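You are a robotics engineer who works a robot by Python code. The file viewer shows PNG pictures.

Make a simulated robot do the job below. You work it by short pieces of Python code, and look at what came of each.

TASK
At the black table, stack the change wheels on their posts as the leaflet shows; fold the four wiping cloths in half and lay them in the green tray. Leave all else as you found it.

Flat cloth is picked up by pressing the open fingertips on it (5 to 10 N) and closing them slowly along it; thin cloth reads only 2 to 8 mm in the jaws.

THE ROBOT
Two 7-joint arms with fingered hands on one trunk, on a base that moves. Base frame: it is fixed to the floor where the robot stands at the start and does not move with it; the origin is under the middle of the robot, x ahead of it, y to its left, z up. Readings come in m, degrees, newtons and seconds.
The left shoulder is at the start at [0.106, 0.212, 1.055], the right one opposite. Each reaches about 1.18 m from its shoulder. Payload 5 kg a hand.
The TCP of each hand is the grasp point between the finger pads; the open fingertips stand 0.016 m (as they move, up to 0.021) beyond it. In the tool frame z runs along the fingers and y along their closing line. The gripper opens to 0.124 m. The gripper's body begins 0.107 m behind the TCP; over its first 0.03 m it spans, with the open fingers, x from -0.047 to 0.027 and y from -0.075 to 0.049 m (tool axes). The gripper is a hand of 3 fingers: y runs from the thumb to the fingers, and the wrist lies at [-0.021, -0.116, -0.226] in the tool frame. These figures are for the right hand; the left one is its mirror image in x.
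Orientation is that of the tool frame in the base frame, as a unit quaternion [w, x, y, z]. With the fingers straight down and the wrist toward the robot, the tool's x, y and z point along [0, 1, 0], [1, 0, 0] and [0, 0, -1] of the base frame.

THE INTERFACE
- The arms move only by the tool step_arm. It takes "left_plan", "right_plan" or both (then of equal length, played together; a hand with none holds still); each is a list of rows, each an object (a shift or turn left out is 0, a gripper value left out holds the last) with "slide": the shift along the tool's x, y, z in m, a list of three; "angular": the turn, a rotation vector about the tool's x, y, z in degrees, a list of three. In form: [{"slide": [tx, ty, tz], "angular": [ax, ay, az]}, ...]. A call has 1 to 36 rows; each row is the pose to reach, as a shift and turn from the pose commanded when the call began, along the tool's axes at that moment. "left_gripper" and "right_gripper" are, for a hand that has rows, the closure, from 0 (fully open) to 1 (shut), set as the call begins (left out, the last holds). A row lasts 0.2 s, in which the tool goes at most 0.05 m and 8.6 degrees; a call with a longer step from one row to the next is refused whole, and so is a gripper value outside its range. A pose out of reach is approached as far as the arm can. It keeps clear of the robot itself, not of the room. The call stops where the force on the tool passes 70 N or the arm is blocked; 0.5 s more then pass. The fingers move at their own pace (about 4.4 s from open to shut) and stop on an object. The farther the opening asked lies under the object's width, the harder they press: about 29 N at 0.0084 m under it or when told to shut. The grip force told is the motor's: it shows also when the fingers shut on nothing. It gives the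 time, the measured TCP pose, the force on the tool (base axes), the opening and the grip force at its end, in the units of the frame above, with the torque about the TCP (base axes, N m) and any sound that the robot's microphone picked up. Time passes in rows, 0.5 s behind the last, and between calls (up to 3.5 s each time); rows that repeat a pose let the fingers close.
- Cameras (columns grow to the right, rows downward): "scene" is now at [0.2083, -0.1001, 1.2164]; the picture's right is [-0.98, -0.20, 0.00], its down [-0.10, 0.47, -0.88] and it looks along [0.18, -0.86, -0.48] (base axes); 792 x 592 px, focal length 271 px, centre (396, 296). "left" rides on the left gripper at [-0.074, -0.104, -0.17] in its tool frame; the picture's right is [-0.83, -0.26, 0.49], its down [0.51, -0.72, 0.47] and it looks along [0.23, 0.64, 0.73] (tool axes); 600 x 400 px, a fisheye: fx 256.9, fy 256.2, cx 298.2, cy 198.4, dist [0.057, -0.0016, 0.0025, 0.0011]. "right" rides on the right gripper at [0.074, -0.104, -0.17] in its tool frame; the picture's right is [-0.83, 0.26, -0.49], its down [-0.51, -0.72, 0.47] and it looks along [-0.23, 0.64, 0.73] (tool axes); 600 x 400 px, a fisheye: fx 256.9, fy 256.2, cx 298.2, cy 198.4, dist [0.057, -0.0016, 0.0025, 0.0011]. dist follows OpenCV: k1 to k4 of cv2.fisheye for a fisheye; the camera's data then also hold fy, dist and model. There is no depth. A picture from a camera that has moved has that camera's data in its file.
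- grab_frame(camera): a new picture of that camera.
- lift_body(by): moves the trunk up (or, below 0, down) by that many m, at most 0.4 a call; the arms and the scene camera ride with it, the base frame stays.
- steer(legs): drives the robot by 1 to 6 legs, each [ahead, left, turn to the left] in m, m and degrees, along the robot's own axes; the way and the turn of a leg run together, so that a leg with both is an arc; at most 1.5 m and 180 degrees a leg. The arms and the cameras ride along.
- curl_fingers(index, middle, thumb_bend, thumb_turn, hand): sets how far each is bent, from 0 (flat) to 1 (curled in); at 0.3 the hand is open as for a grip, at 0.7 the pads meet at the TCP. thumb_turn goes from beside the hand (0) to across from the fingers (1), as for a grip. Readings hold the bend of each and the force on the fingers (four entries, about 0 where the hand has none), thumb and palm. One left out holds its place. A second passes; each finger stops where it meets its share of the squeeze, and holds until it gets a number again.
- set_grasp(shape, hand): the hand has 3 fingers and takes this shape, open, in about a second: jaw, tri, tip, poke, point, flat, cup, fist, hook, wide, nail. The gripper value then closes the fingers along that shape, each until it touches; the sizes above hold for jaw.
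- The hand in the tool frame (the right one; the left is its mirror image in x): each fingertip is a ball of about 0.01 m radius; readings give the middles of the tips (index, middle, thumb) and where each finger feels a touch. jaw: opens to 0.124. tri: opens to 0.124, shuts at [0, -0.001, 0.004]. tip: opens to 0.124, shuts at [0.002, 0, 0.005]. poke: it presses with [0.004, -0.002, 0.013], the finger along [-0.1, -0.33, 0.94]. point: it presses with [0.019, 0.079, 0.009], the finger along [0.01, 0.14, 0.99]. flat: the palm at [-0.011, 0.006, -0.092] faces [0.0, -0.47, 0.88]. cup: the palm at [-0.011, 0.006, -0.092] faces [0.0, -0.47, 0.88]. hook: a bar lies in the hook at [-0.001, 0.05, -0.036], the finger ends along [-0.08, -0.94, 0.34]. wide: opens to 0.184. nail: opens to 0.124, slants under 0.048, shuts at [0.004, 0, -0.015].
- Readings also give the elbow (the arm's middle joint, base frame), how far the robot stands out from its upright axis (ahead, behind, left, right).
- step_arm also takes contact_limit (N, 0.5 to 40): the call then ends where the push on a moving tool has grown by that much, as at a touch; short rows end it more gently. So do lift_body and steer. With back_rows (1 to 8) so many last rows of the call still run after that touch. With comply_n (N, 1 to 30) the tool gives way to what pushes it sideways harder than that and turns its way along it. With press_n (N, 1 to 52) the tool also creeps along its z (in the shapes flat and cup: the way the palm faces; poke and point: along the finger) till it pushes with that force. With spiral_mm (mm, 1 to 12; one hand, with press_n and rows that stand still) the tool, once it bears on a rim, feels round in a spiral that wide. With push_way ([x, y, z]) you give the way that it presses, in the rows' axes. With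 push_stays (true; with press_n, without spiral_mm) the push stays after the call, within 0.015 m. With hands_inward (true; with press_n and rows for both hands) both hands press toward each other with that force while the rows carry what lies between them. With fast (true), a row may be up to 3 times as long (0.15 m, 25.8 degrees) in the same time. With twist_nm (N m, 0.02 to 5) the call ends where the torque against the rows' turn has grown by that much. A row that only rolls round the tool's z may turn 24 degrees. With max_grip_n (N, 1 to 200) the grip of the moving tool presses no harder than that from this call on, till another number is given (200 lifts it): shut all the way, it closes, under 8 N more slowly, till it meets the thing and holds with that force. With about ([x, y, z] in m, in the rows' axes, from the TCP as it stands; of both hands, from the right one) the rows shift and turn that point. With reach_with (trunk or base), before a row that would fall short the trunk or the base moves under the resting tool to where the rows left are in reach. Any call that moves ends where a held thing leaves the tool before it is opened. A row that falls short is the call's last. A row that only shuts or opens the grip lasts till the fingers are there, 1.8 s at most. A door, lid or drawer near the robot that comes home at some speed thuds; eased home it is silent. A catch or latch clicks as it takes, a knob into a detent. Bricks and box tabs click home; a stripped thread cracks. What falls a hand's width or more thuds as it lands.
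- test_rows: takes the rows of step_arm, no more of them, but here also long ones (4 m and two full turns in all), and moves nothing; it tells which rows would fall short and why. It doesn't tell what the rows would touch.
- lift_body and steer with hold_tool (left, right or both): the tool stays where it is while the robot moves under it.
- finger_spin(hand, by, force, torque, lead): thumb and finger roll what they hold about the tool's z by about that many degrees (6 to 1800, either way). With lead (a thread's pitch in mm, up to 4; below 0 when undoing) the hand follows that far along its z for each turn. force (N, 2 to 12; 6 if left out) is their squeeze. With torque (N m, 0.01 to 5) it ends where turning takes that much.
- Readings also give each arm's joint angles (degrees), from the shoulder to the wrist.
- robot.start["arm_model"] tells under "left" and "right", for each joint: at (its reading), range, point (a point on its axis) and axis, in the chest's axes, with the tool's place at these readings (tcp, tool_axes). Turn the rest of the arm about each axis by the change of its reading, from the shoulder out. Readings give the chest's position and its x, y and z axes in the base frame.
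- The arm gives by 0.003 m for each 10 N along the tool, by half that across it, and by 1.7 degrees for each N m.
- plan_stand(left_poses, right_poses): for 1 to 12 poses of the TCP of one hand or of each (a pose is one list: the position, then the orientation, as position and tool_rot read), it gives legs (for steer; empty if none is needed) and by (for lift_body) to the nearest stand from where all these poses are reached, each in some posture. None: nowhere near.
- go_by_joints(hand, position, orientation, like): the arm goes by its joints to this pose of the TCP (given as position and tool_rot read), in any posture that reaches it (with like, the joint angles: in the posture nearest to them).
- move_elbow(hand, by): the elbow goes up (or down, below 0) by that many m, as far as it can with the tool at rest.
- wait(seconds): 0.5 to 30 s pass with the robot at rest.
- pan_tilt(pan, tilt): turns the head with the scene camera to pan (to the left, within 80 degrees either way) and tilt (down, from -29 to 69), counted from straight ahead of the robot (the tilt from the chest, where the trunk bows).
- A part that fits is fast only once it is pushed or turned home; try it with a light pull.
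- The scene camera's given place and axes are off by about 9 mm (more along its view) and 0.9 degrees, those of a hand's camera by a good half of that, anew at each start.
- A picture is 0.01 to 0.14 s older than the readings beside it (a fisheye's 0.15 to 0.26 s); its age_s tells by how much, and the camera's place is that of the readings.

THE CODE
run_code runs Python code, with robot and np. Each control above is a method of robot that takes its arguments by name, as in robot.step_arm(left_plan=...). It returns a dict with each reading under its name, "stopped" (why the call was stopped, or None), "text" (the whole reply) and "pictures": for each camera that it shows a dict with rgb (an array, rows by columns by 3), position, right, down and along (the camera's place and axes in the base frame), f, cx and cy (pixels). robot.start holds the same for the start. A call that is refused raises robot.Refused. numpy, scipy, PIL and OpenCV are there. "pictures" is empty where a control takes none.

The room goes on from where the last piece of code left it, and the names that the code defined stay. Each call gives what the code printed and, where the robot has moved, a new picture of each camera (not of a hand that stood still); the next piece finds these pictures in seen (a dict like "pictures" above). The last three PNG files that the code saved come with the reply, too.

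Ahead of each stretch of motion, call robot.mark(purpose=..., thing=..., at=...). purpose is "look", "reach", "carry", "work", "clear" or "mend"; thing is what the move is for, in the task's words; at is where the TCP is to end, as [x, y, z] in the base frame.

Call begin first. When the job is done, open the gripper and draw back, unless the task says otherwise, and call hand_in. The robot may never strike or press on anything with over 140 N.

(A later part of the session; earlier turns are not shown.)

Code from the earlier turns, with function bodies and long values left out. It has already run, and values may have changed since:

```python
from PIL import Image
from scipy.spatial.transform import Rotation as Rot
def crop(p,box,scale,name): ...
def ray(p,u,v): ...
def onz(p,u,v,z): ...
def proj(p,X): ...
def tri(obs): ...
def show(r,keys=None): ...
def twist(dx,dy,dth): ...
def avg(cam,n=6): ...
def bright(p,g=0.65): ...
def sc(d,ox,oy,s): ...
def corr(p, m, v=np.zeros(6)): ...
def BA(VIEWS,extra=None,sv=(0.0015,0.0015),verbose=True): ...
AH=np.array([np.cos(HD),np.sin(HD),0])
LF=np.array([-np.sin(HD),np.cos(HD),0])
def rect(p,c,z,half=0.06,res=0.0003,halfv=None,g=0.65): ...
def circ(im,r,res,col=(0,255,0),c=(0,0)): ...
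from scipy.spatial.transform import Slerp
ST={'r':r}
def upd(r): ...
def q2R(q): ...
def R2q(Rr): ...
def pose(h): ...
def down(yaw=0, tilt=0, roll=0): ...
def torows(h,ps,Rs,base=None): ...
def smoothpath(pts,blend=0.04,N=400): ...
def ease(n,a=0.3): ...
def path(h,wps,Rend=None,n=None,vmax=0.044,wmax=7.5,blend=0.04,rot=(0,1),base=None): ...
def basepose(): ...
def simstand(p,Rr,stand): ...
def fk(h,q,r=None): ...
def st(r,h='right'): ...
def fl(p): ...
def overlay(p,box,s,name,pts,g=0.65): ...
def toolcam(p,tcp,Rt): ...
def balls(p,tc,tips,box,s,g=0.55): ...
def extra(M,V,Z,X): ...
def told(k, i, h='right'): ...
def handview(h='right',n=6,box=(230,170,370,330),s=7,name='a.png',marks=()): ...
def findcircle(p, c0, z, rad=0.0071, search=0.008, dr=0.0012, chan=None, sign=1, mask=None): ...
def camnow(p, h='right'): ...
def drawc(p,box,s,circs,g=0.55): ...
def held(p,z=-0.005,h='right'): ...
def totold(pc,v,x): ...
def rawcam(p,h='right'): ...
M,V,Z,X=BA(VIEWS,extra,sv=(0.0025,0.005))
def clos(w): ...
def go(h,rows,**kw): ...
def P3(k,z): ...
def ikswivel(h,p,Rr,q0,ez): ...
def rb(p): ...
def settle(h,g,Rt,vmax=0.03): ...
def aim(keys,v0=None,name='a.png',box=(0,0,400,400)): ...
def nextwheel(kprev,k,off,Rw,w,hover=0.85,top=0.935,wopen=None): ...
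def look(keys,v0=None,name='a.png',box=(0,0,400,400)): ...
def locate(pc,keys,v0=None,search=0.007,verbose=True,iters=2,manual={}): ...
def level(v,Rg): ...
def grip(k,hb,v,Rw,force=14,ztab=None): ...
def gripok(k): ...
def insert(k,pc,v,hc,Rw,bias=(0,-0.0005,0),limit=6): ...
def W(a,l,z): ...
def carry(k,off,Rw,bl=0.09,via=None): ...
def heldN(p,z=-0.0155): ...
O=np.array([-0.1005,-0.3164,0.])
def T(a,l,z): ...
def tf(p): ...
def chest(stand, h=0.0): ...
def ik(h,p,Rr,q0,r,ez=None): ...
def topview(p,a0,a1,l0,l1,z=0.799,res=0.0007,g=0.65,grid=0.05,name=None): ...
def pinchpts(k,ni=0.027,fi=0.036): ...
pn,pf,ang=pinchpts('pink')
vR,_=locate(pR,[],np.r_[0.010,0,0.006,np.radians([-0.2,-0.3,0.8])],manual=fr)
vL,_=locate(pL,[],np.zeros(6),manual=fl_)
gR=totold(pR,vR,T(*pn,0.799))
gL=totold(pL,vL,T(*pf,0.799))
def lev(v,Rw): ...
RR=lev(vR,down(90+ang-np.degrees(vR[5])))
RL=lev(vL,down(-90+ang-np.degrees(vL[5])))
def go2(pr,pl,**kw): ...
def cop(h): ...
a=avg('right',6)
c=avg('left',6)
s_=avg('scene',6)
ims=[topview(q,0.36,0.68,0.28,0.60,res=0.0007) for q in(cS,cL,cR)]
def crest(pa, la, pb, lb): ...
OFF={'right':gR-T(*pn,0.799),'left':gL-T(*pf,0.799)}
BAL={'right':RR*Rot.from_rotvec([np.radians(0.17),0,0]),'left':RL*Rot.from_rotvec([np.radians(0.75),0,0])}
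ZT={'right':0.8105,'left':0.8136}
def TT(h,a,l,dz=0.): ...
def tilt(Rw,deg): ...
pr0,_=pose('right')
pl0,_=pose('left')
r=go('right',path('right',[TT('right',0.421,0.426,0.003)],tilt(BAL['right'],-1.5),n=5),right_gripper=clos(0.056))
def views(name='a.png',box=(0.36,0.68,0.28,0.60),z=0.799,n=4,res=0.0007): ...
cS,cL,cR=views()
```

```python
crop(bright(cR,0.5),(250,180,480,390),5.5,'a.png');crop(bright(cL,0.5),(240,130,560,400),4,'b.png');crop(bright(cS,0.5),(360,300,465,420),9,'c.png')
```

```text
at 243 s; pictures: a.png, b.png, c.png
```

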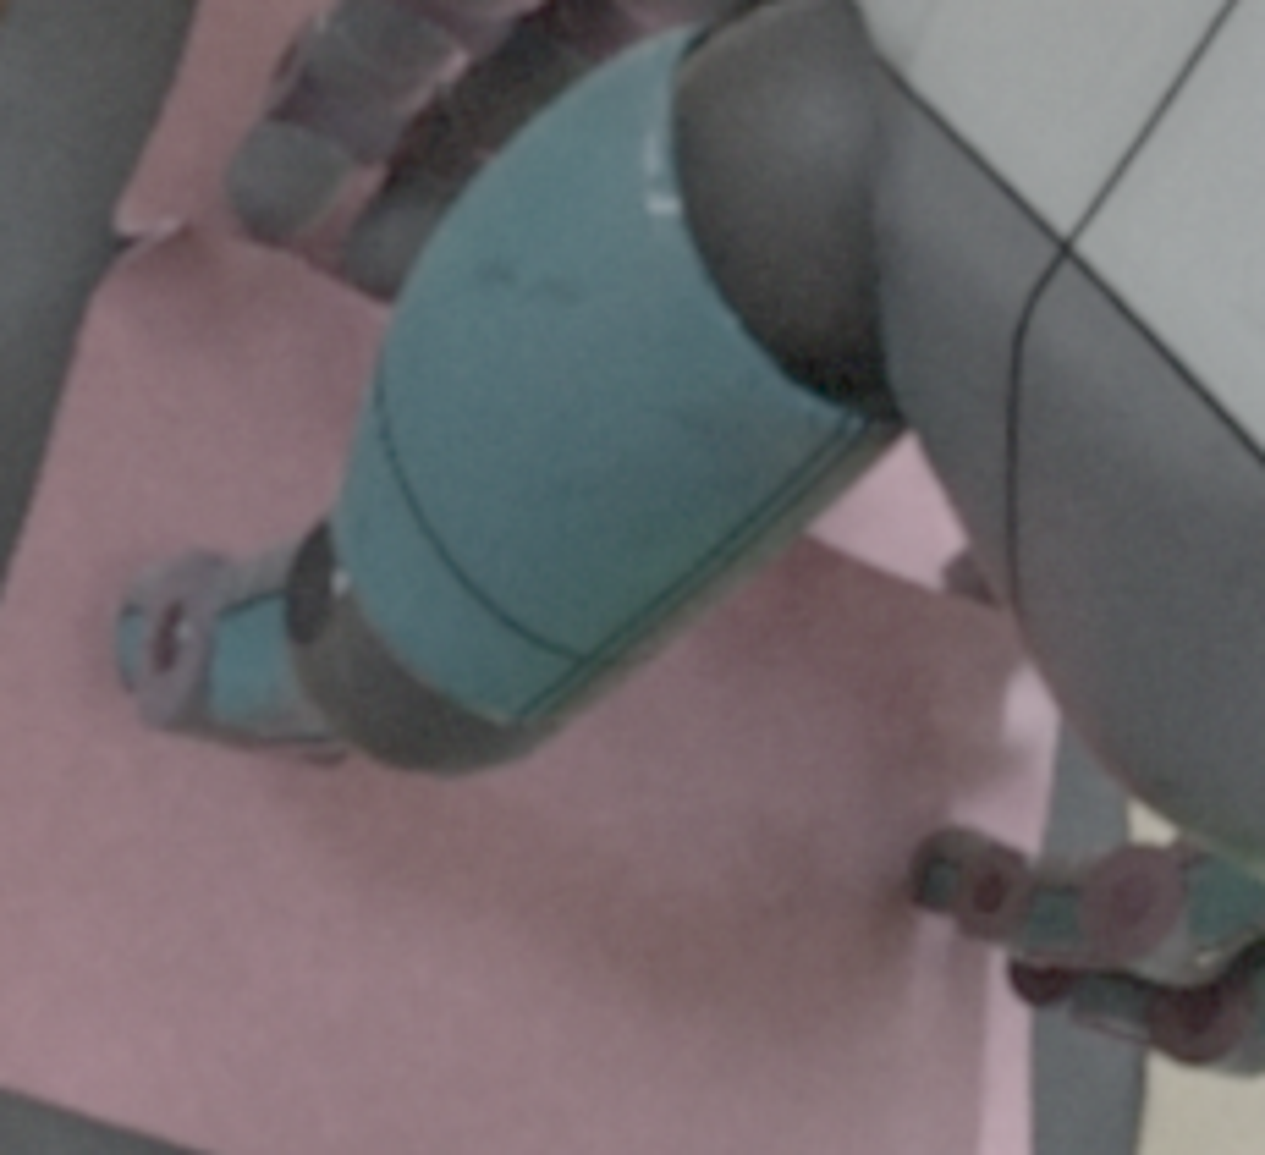

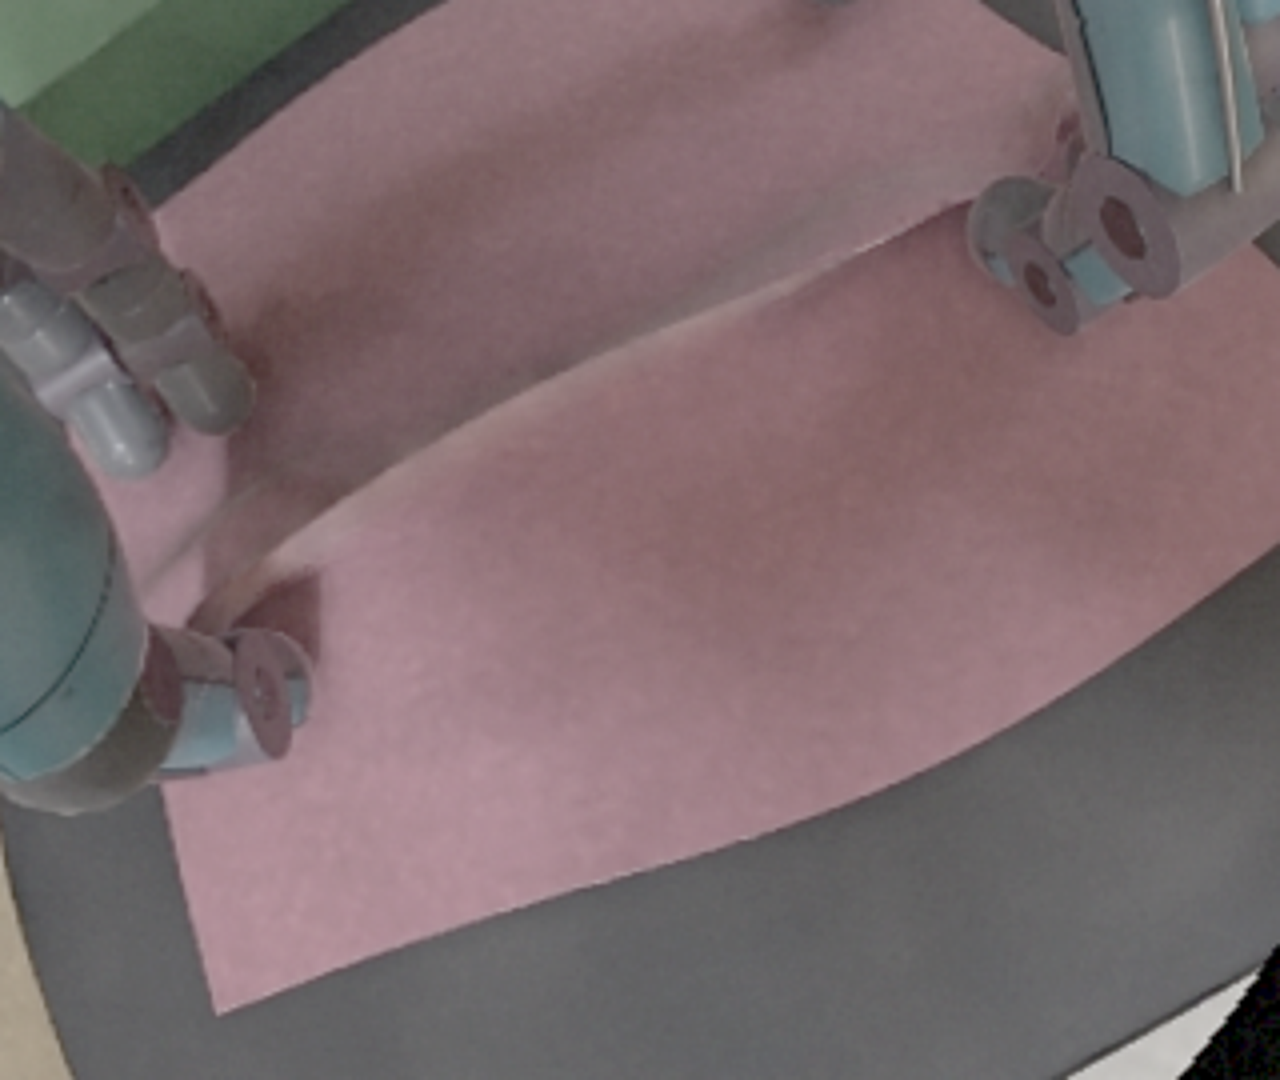

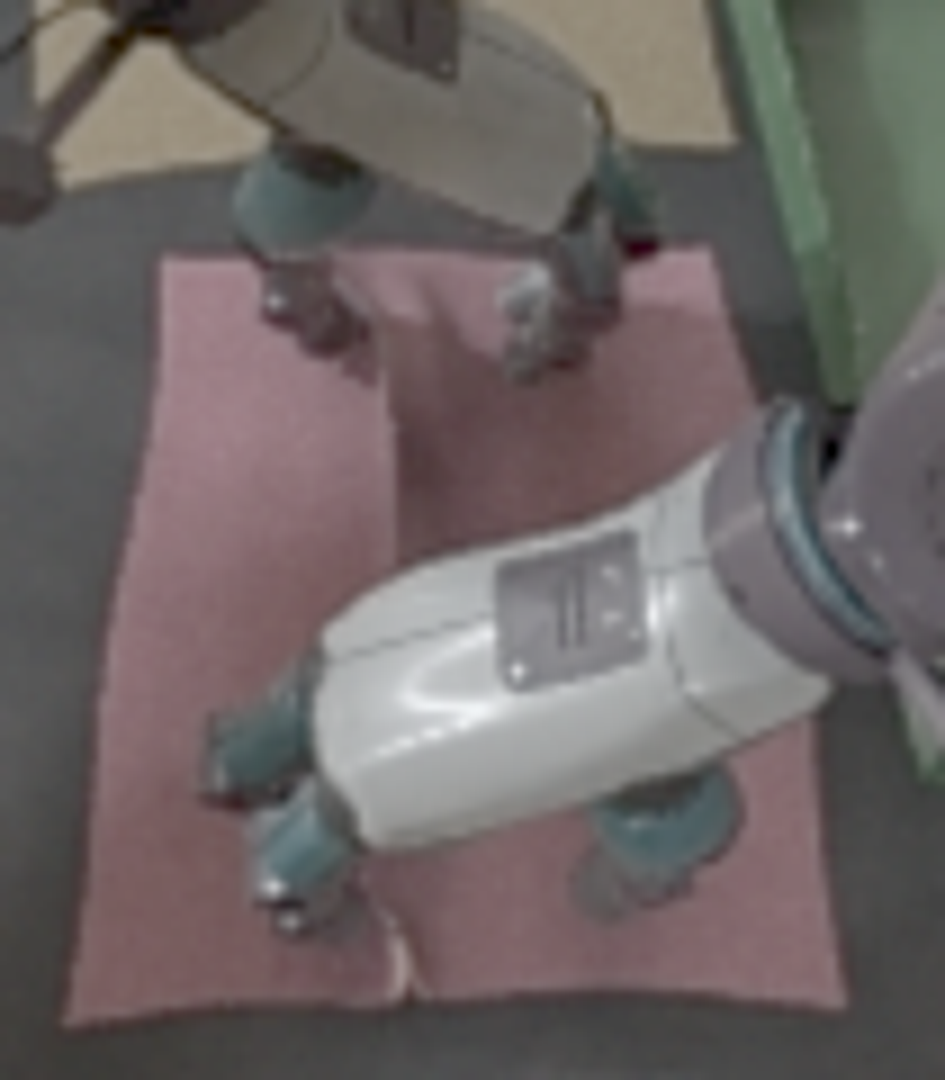

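```python
s=[0,0,0,0.1,0.3,0.5,0.7,0.9,1,1]
pr=[{'slide':[0,0.028*x,0.002+0.028*x*np.tan(np.radians(1.5))*-1*0],'angular':[0,0,0]} for x in s]
pl=[{'slide':[0,-0.023*x,0.0005],'angular':[1.5,0,0]} for x in s]
r=upd(robot.step_arm(right_plan=pr,left_plan=pl,press_n=4)); st(r); st(r,'left'); print(cop('right'),cop('left'))
cS,cL,cR=views()
crop(bright(cL,0.5),(240,130,560,400),4,'b.png');crop(bright(cS,0.5),(360,300,465,420),9,'c.png')
```

```text
t 245.3 stopped None | pos [0.4004, -0.6646, 0.8107] F [-1.3, 0.5, 2.0] T [-0.1, 0.09, -0.06] w 0.055 g 0.1
   tips [[0.0078, 0.0381, 0.0046], [-0.0147, 0.0369, 0.0036], [0.0011, -0.0372, 0.0029]] ff [0.1, 0.0, 0.0, 0.0, 0.6, 0.0] q [40.8, 38.9, -64.3, 118.4, 64.6, -62.7, -35.2] elbow [-0.0999, -0.4771, 1.0258]
   extra {'right_touch': [None, None, [0.0061, -0.0408, 0.0159]]}
t 245.3 stopped None | pos [0.4324, -0.8421, 0.814] F [-1.4, -0.2, 3.3] T [0.14, 0.05, -0.06] w 0.0453 g 0.1
   tips [[-0.0077, 0.0334, 0.0054], [0.0165, 0.0314, 0.0048], [0.0006, -0.0336, 0.0033]] ff [0.2, 0.0, 0.0, 0.0, 0.1, 0.0] q [53.1, 42.6, -65.5, 102.4, 74.6, -56.5, -35.3] elbow [0.8929, -0.5908, 1.0909]
   extra {'right_touch': [None, None, [0.0061, -0.0408, 0.0159]]}
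[ 0.    -0.055] [-0.02   0.016]
at 245 s; pictures: scene, right, left, a.png, b.png, c.png
```

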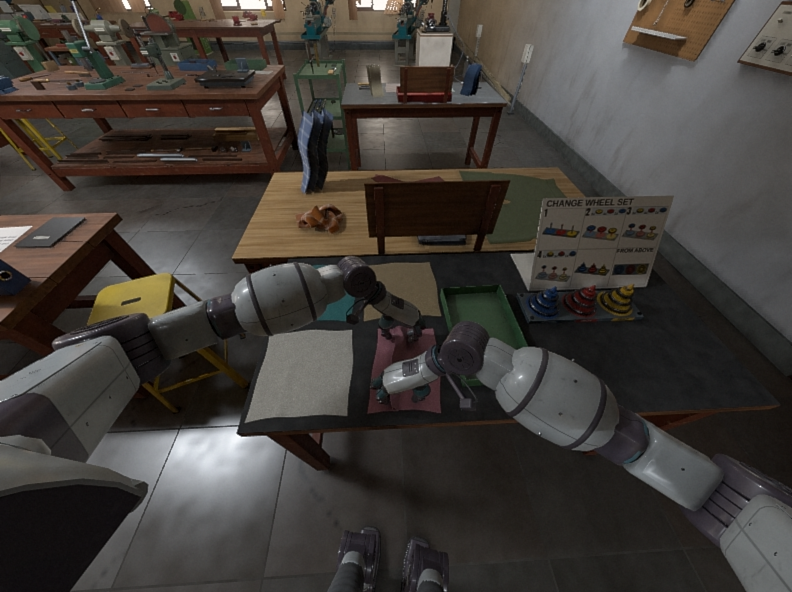

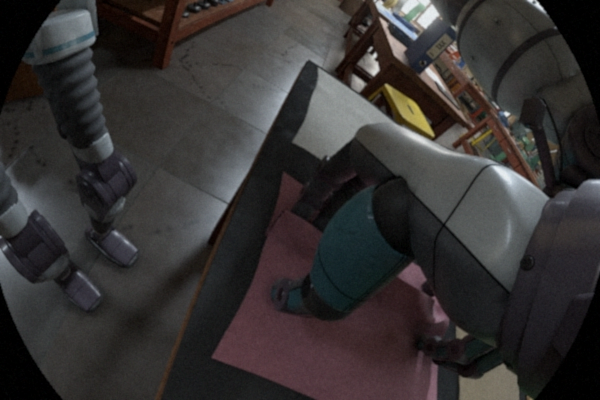

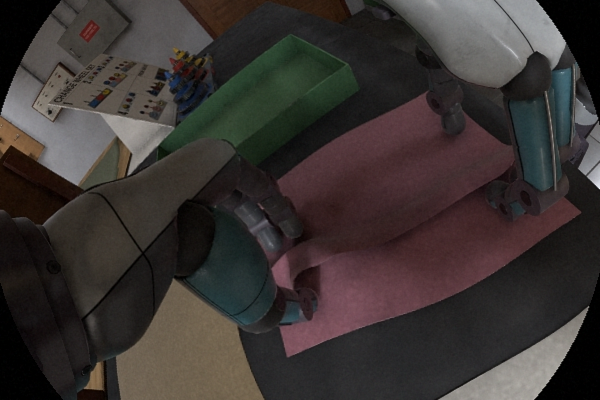

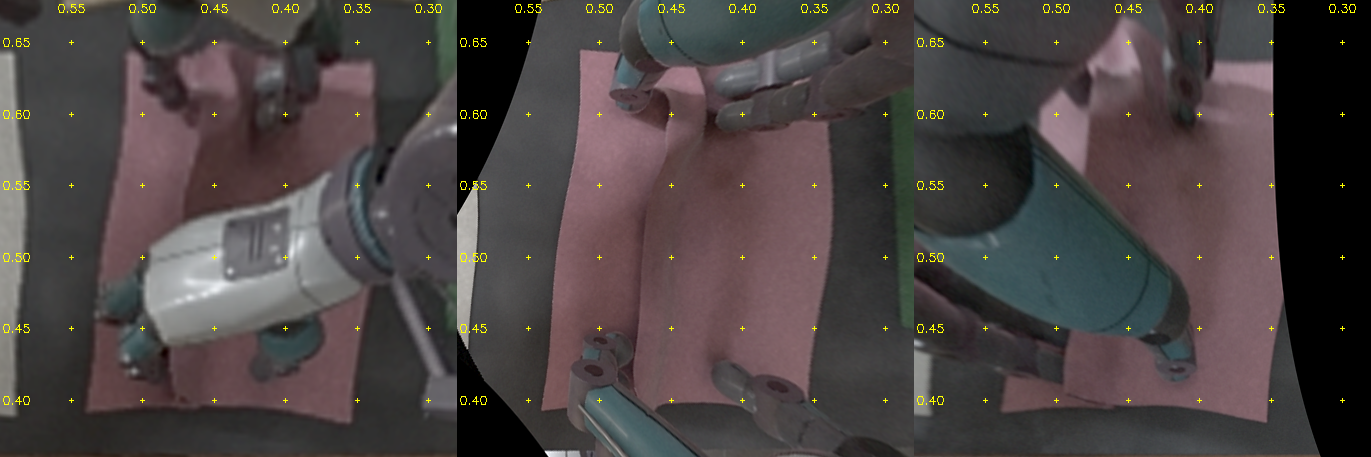

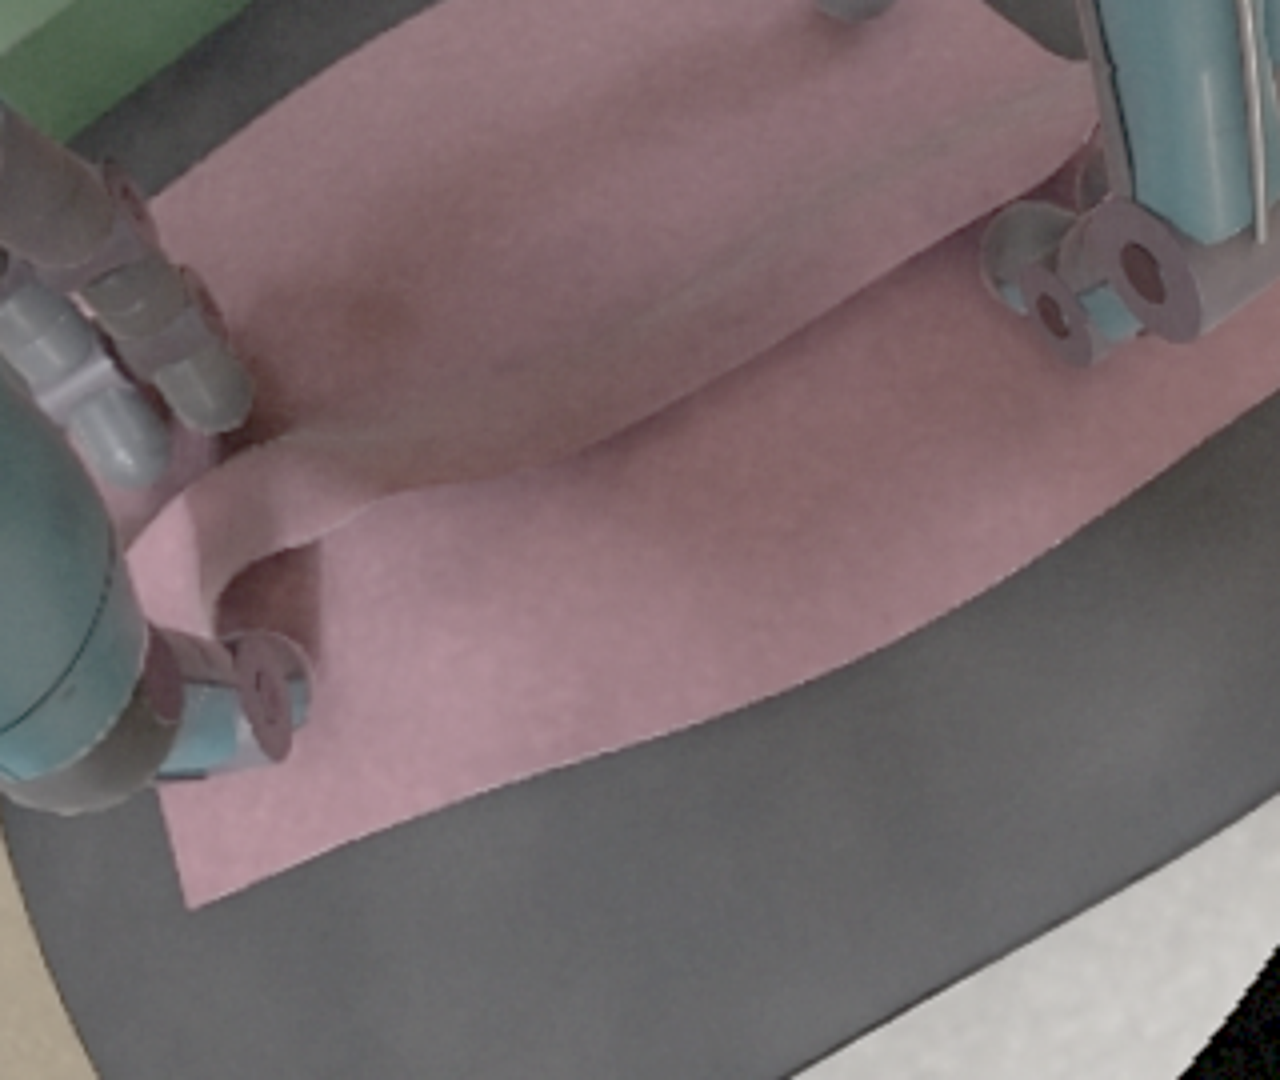

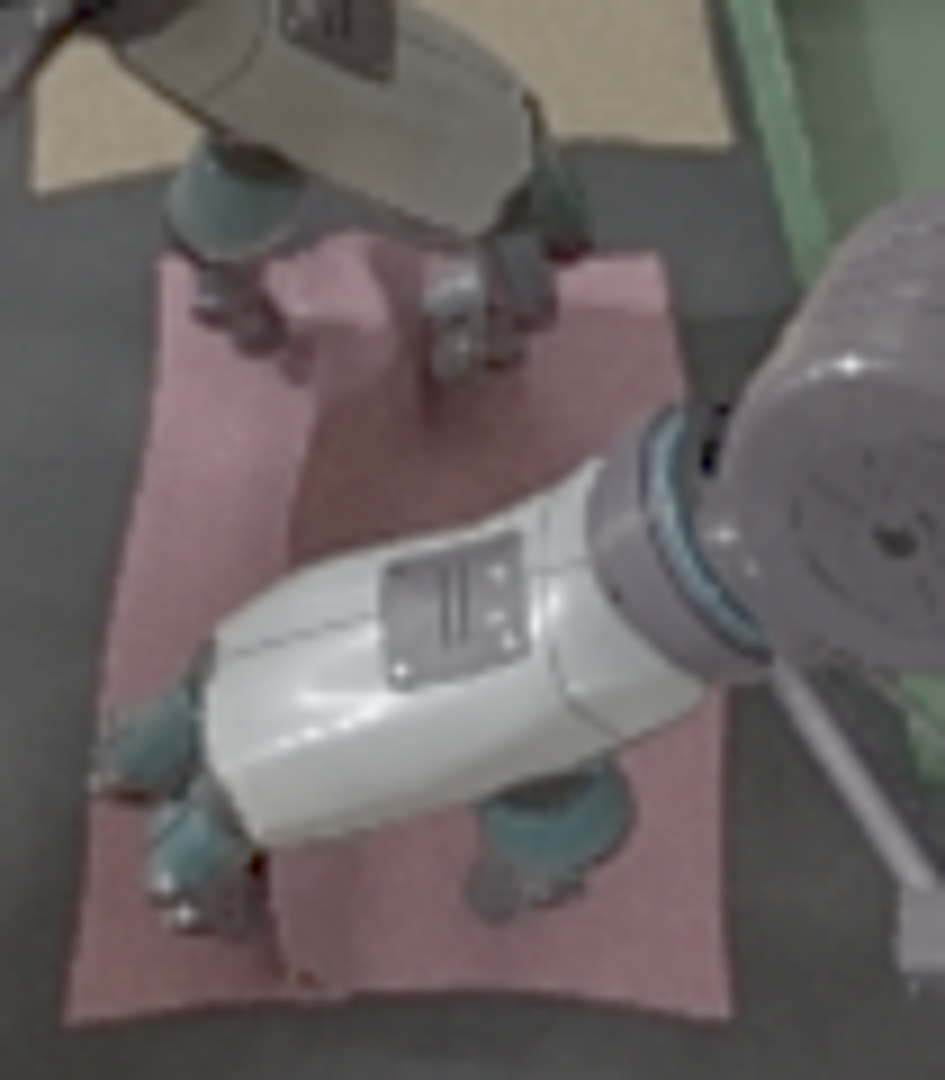

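```python
cS,cL,cR=views('a.png')
Image.fromarray(np.hstack([cL['rgb'],cR['rgb']])).resize((1800,600),Image.LANCZOS).save('b.png')
Image.fromarray(cS['rgb']).resize((1584,1184),Image.LANCZOS).save('c.png')
```

```text
at 245 s; pictures: a.png, b.png, c.png
```

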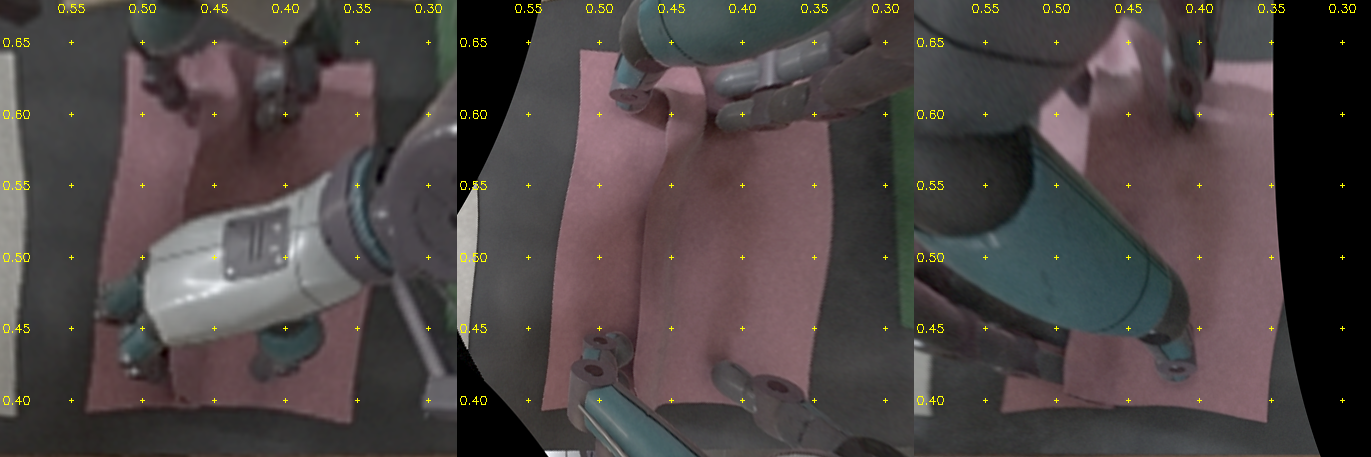

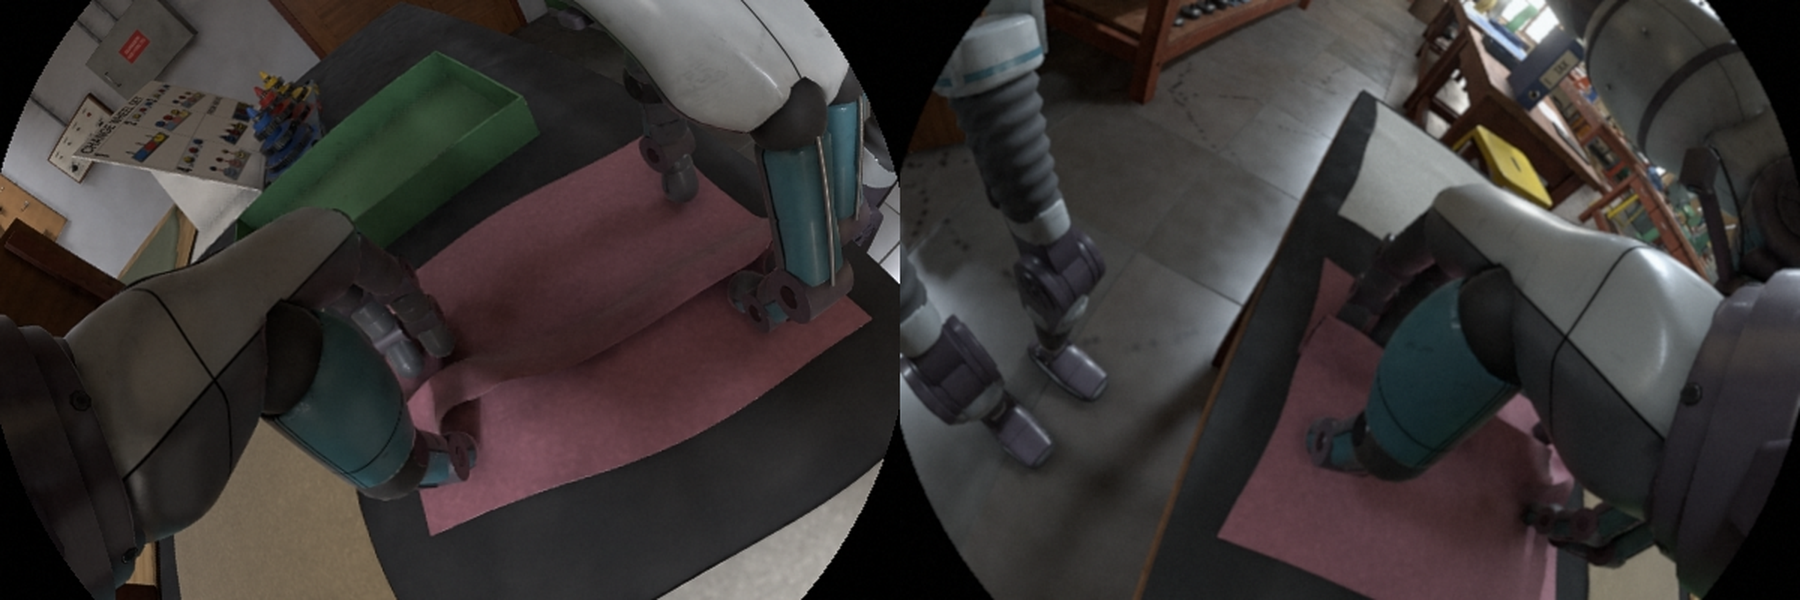

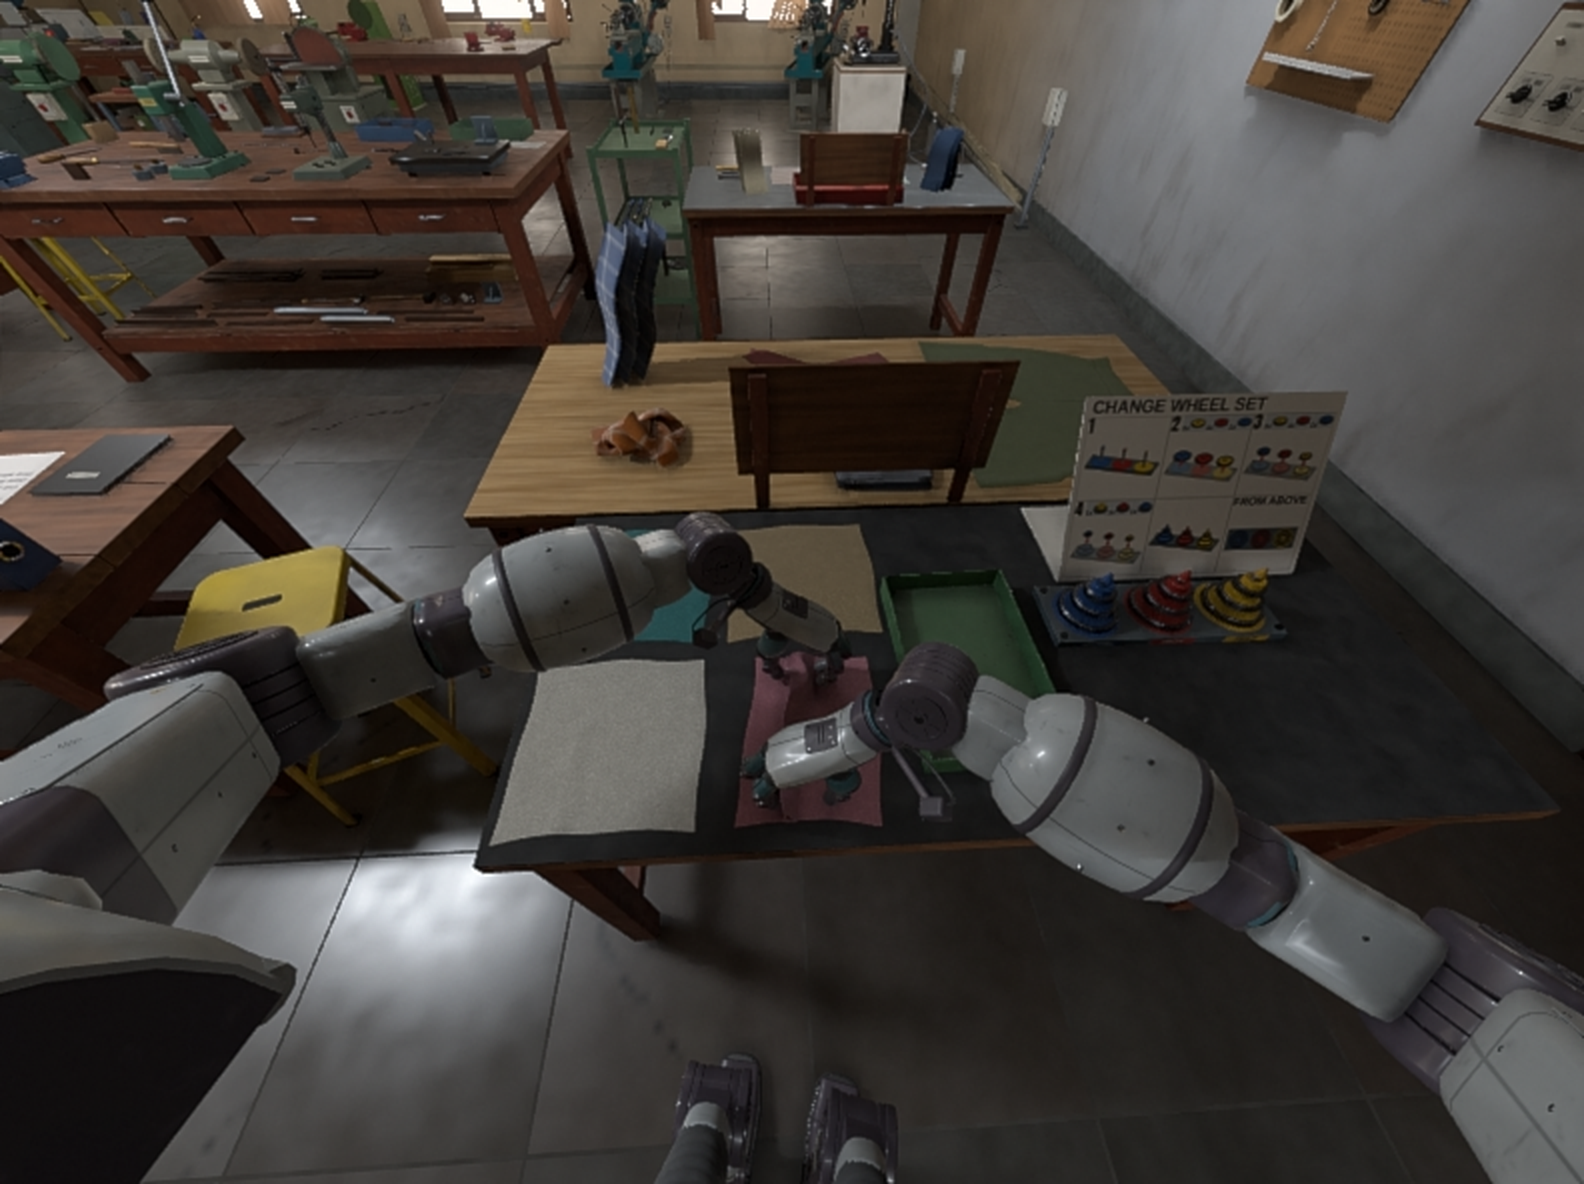

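```python
def zoom(p,box,s,g=0.7):
    im=Image.fromarray(p['rgb']).crop(box); im=im.resize((im.width*s,im.height*s),Image.LANCZOS)
    a=np.array(im).astype(float)/255; a=a/np.percentile(a,99.5); return (np.clip(a,0,1)**g*255).astype(np.uint8)
cL8=corr(camnow(avg('left',10),'left'),np.zeros(6),vL); cR8=corr(camnow(avg('right',10),'right'),np.zeros(6),vR)
Image.fromarray(zoom(cL8,(230,80,600,380),4)).save('a.png')
Image.fromarray(zoom(cR8,(200,160,480,400),5)).save('b.png')
```

```text
at 245 s; pictures: a.png, b.png
```

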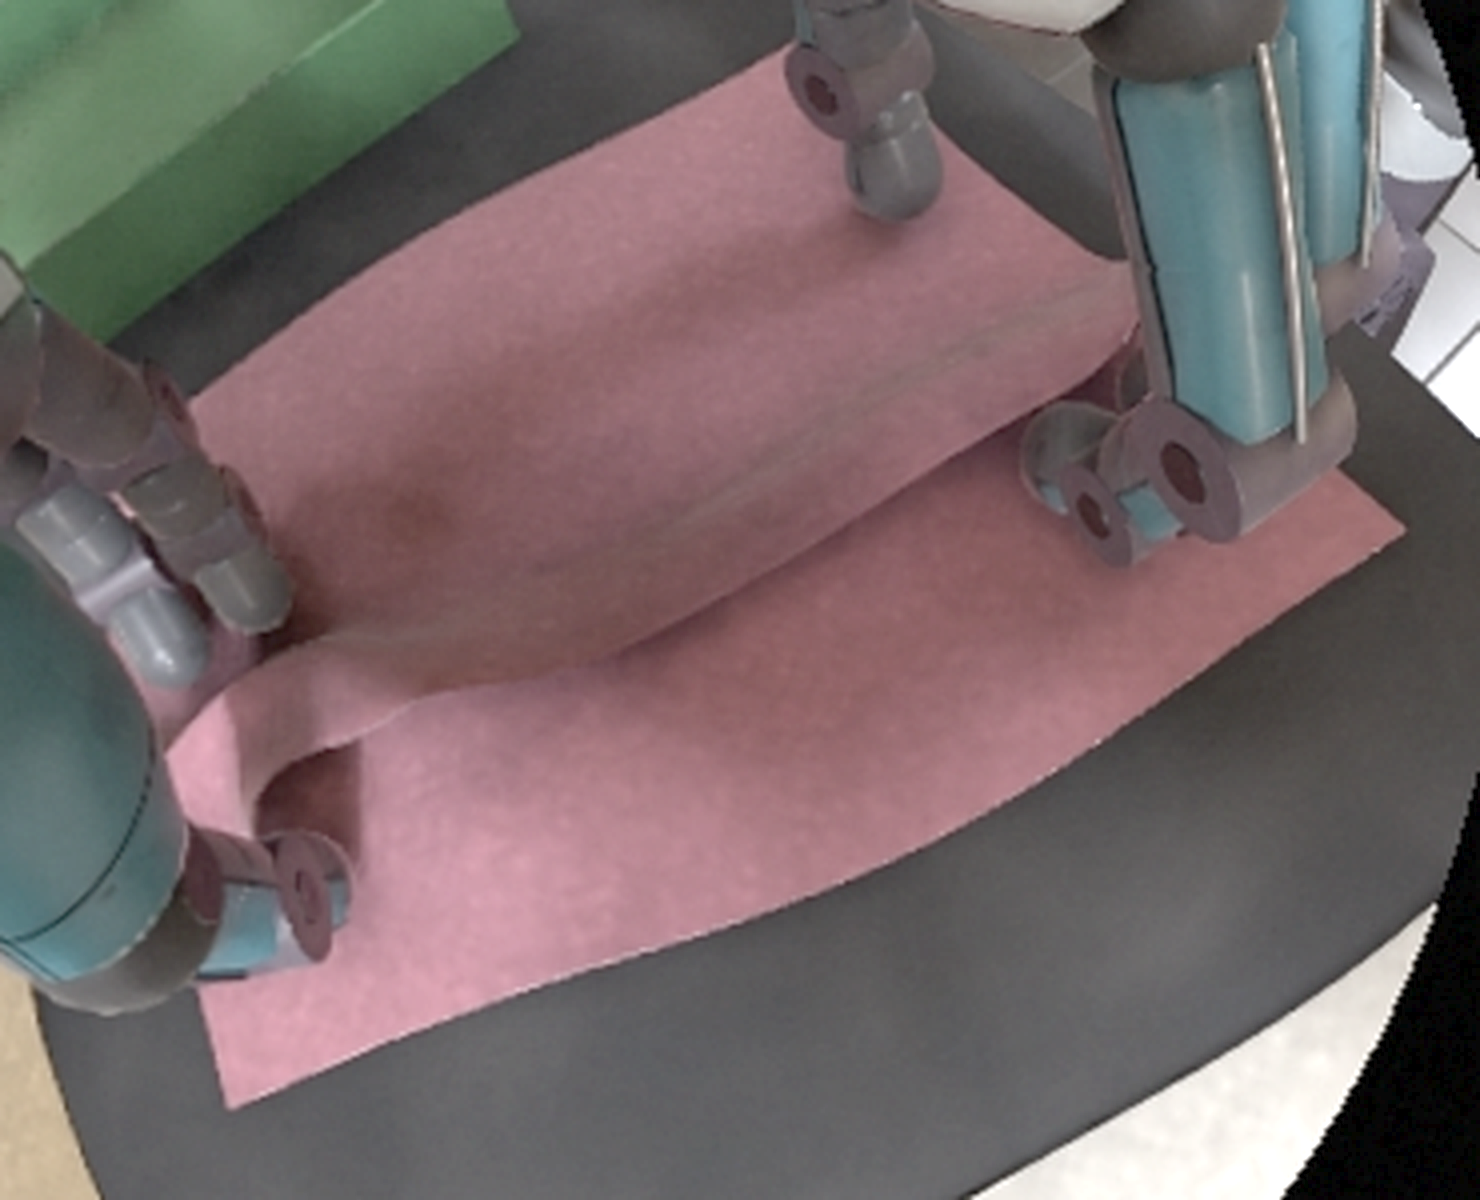

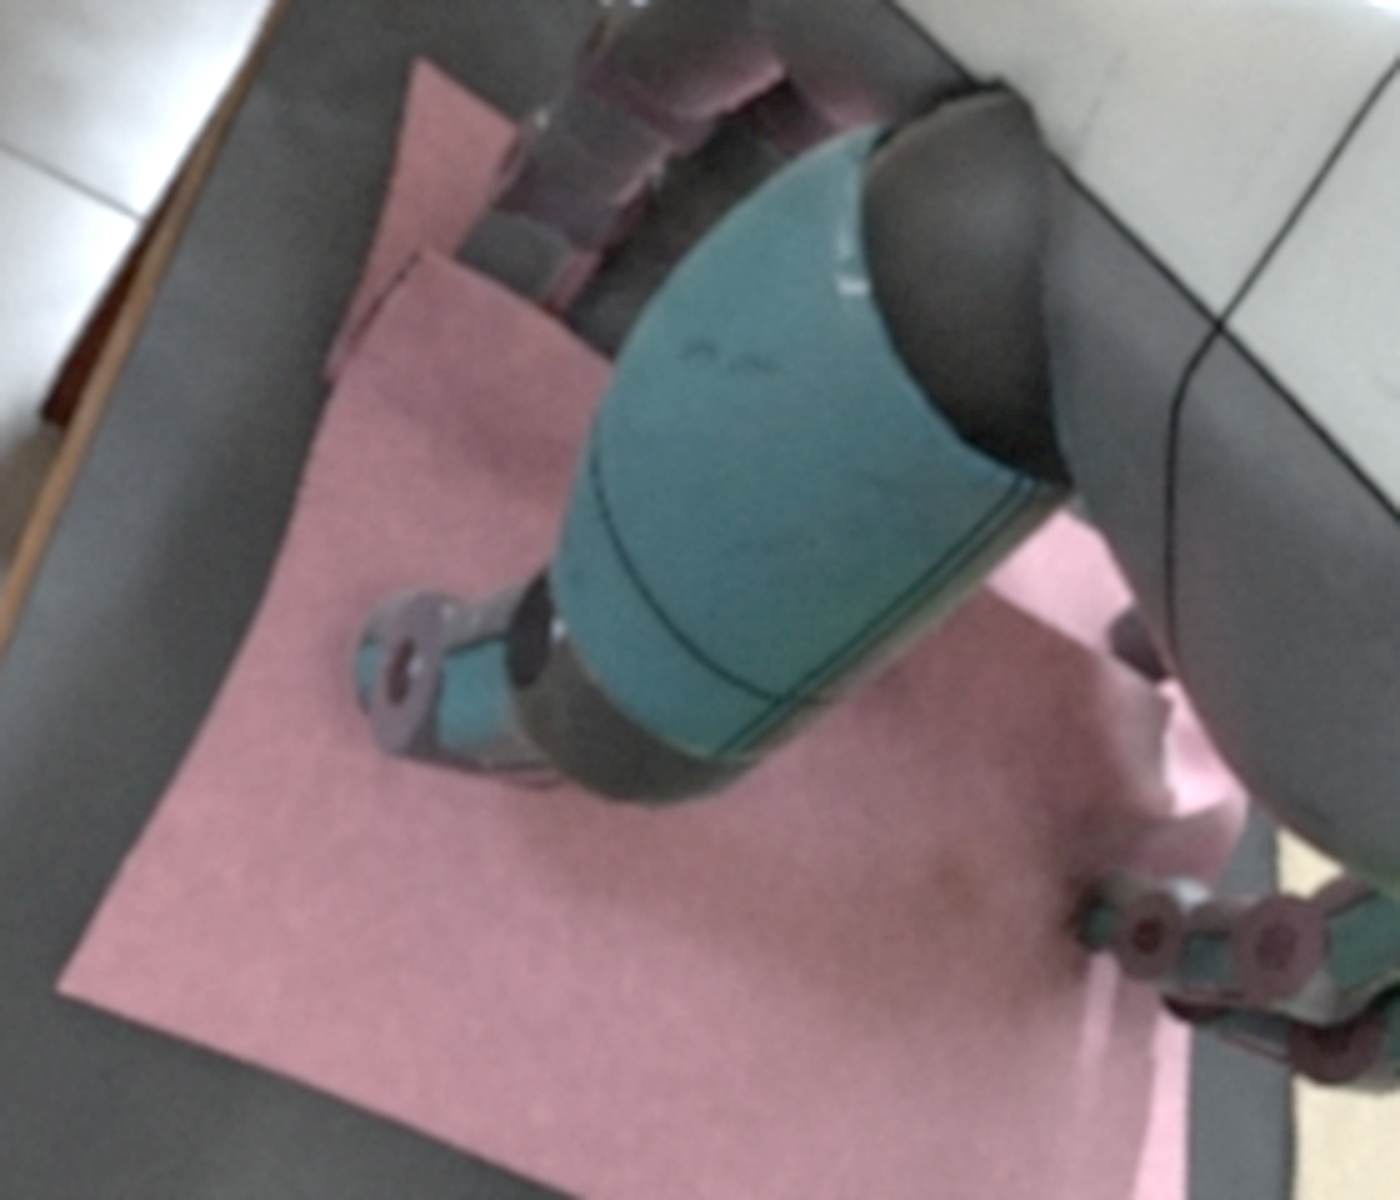

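```python
def lin(h,p1,R1,n,hold=0,first=None):
    p0,R0=pose(h); sl=Slerp([0,1],Rot.concatenate([R0,R1])); ps=[];Rs=[]
    for i in range(1,n+1):
        s=i/n; p=p0+(p1-p0)*s
        k=min(1,i/(first or n)); p[2]=p0[2]+(p1[2]-p0[2])*k
        ps.append(p); Rs.append(sl(k))
    ps+= [ps[-1]]*hold; Rs+=[Rs[-1]]*hold
    return torows(h,ps,Rs)
pR=TT('right',0.421,0.447,0.0005); pL=TT('left',0.605,0.430,0.0005)
print(pR,pL,pose('right')[0],pose('left')[0])
robot.mark(purpose='reach',thing='pink wiping cloth',at=[float(v) for v in pR])
r=go2(lin('right',pR,BAL['right'],7,6,first=1),lin('left',pL,BAL['left'],7,6,first=1),right_gripper=1.0,left_gripper=1.0)
cS,cL,cR=views('a.png')
Image.fromarray(zoom(cL,(230,80,600,380),4)).save('b.png')
Image.fromarray(zoom(cR,(200,160,480,400),5)).save('c.png')
```

```text
[ 0.39356126 -0.66288139  0.811     ] [ 0.41791463 -0.84422959  0.8141    ] [ 0.4004 -0.6646  0.8107] [ 0.4324 -0.8421  0.814 ]
t 248.4 stopped None | pos [0.3944, -0.662, 0.8107] F [-0.7, 0.3, 1.9] T [-0.14, 0.02, -0.05] w 0.0 g 28.8
   tips [[0.0051, 0.0037, 0.005], [-0.0156, 0.0032, 0.0041], [-0.0004, -0.0148, 0.0047]] ff [0.0, 0.0, 0.0, 0.0, 0.1, 0.1] q [41.0, 39.3, -64.7, 119.2, 63.5, -63.7, -34.8] elbow [-0.103, -0.4771, 1.029]
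   extra {'left_mean force': [2.1, 0.22, 3.09], 'right_mean force': [-1.1, 0.27, 2.47]}
t 248.4 stopped None | pos [0.4195, -0.8436, 0.8135] F [1.8, 0.6, 2.8] T [0.11, -0.01, -0.03] w 0.0 g 29.7
   tips [[-0.0077, 0.013, 0.0028], [0.0165, 0.0061, 0.005], [0.0002, -0.0118, 0.0045]] ff [0.0, 0.1, 0.1, 0.0, 0.0, 0.0] q [53.0, 41.5, -65.6, 102.3, 73.1, -56.0, -33.9] elbow [0.8861, -0.594, 1.0869]
   extra {'left_mean force': [2.1, 0.22, 3.09], 'right_mean force': [-1.1, 0.27, 2.47]}
at 249 s; pictures: scene, right, left, a.png, b.png, c.png
```

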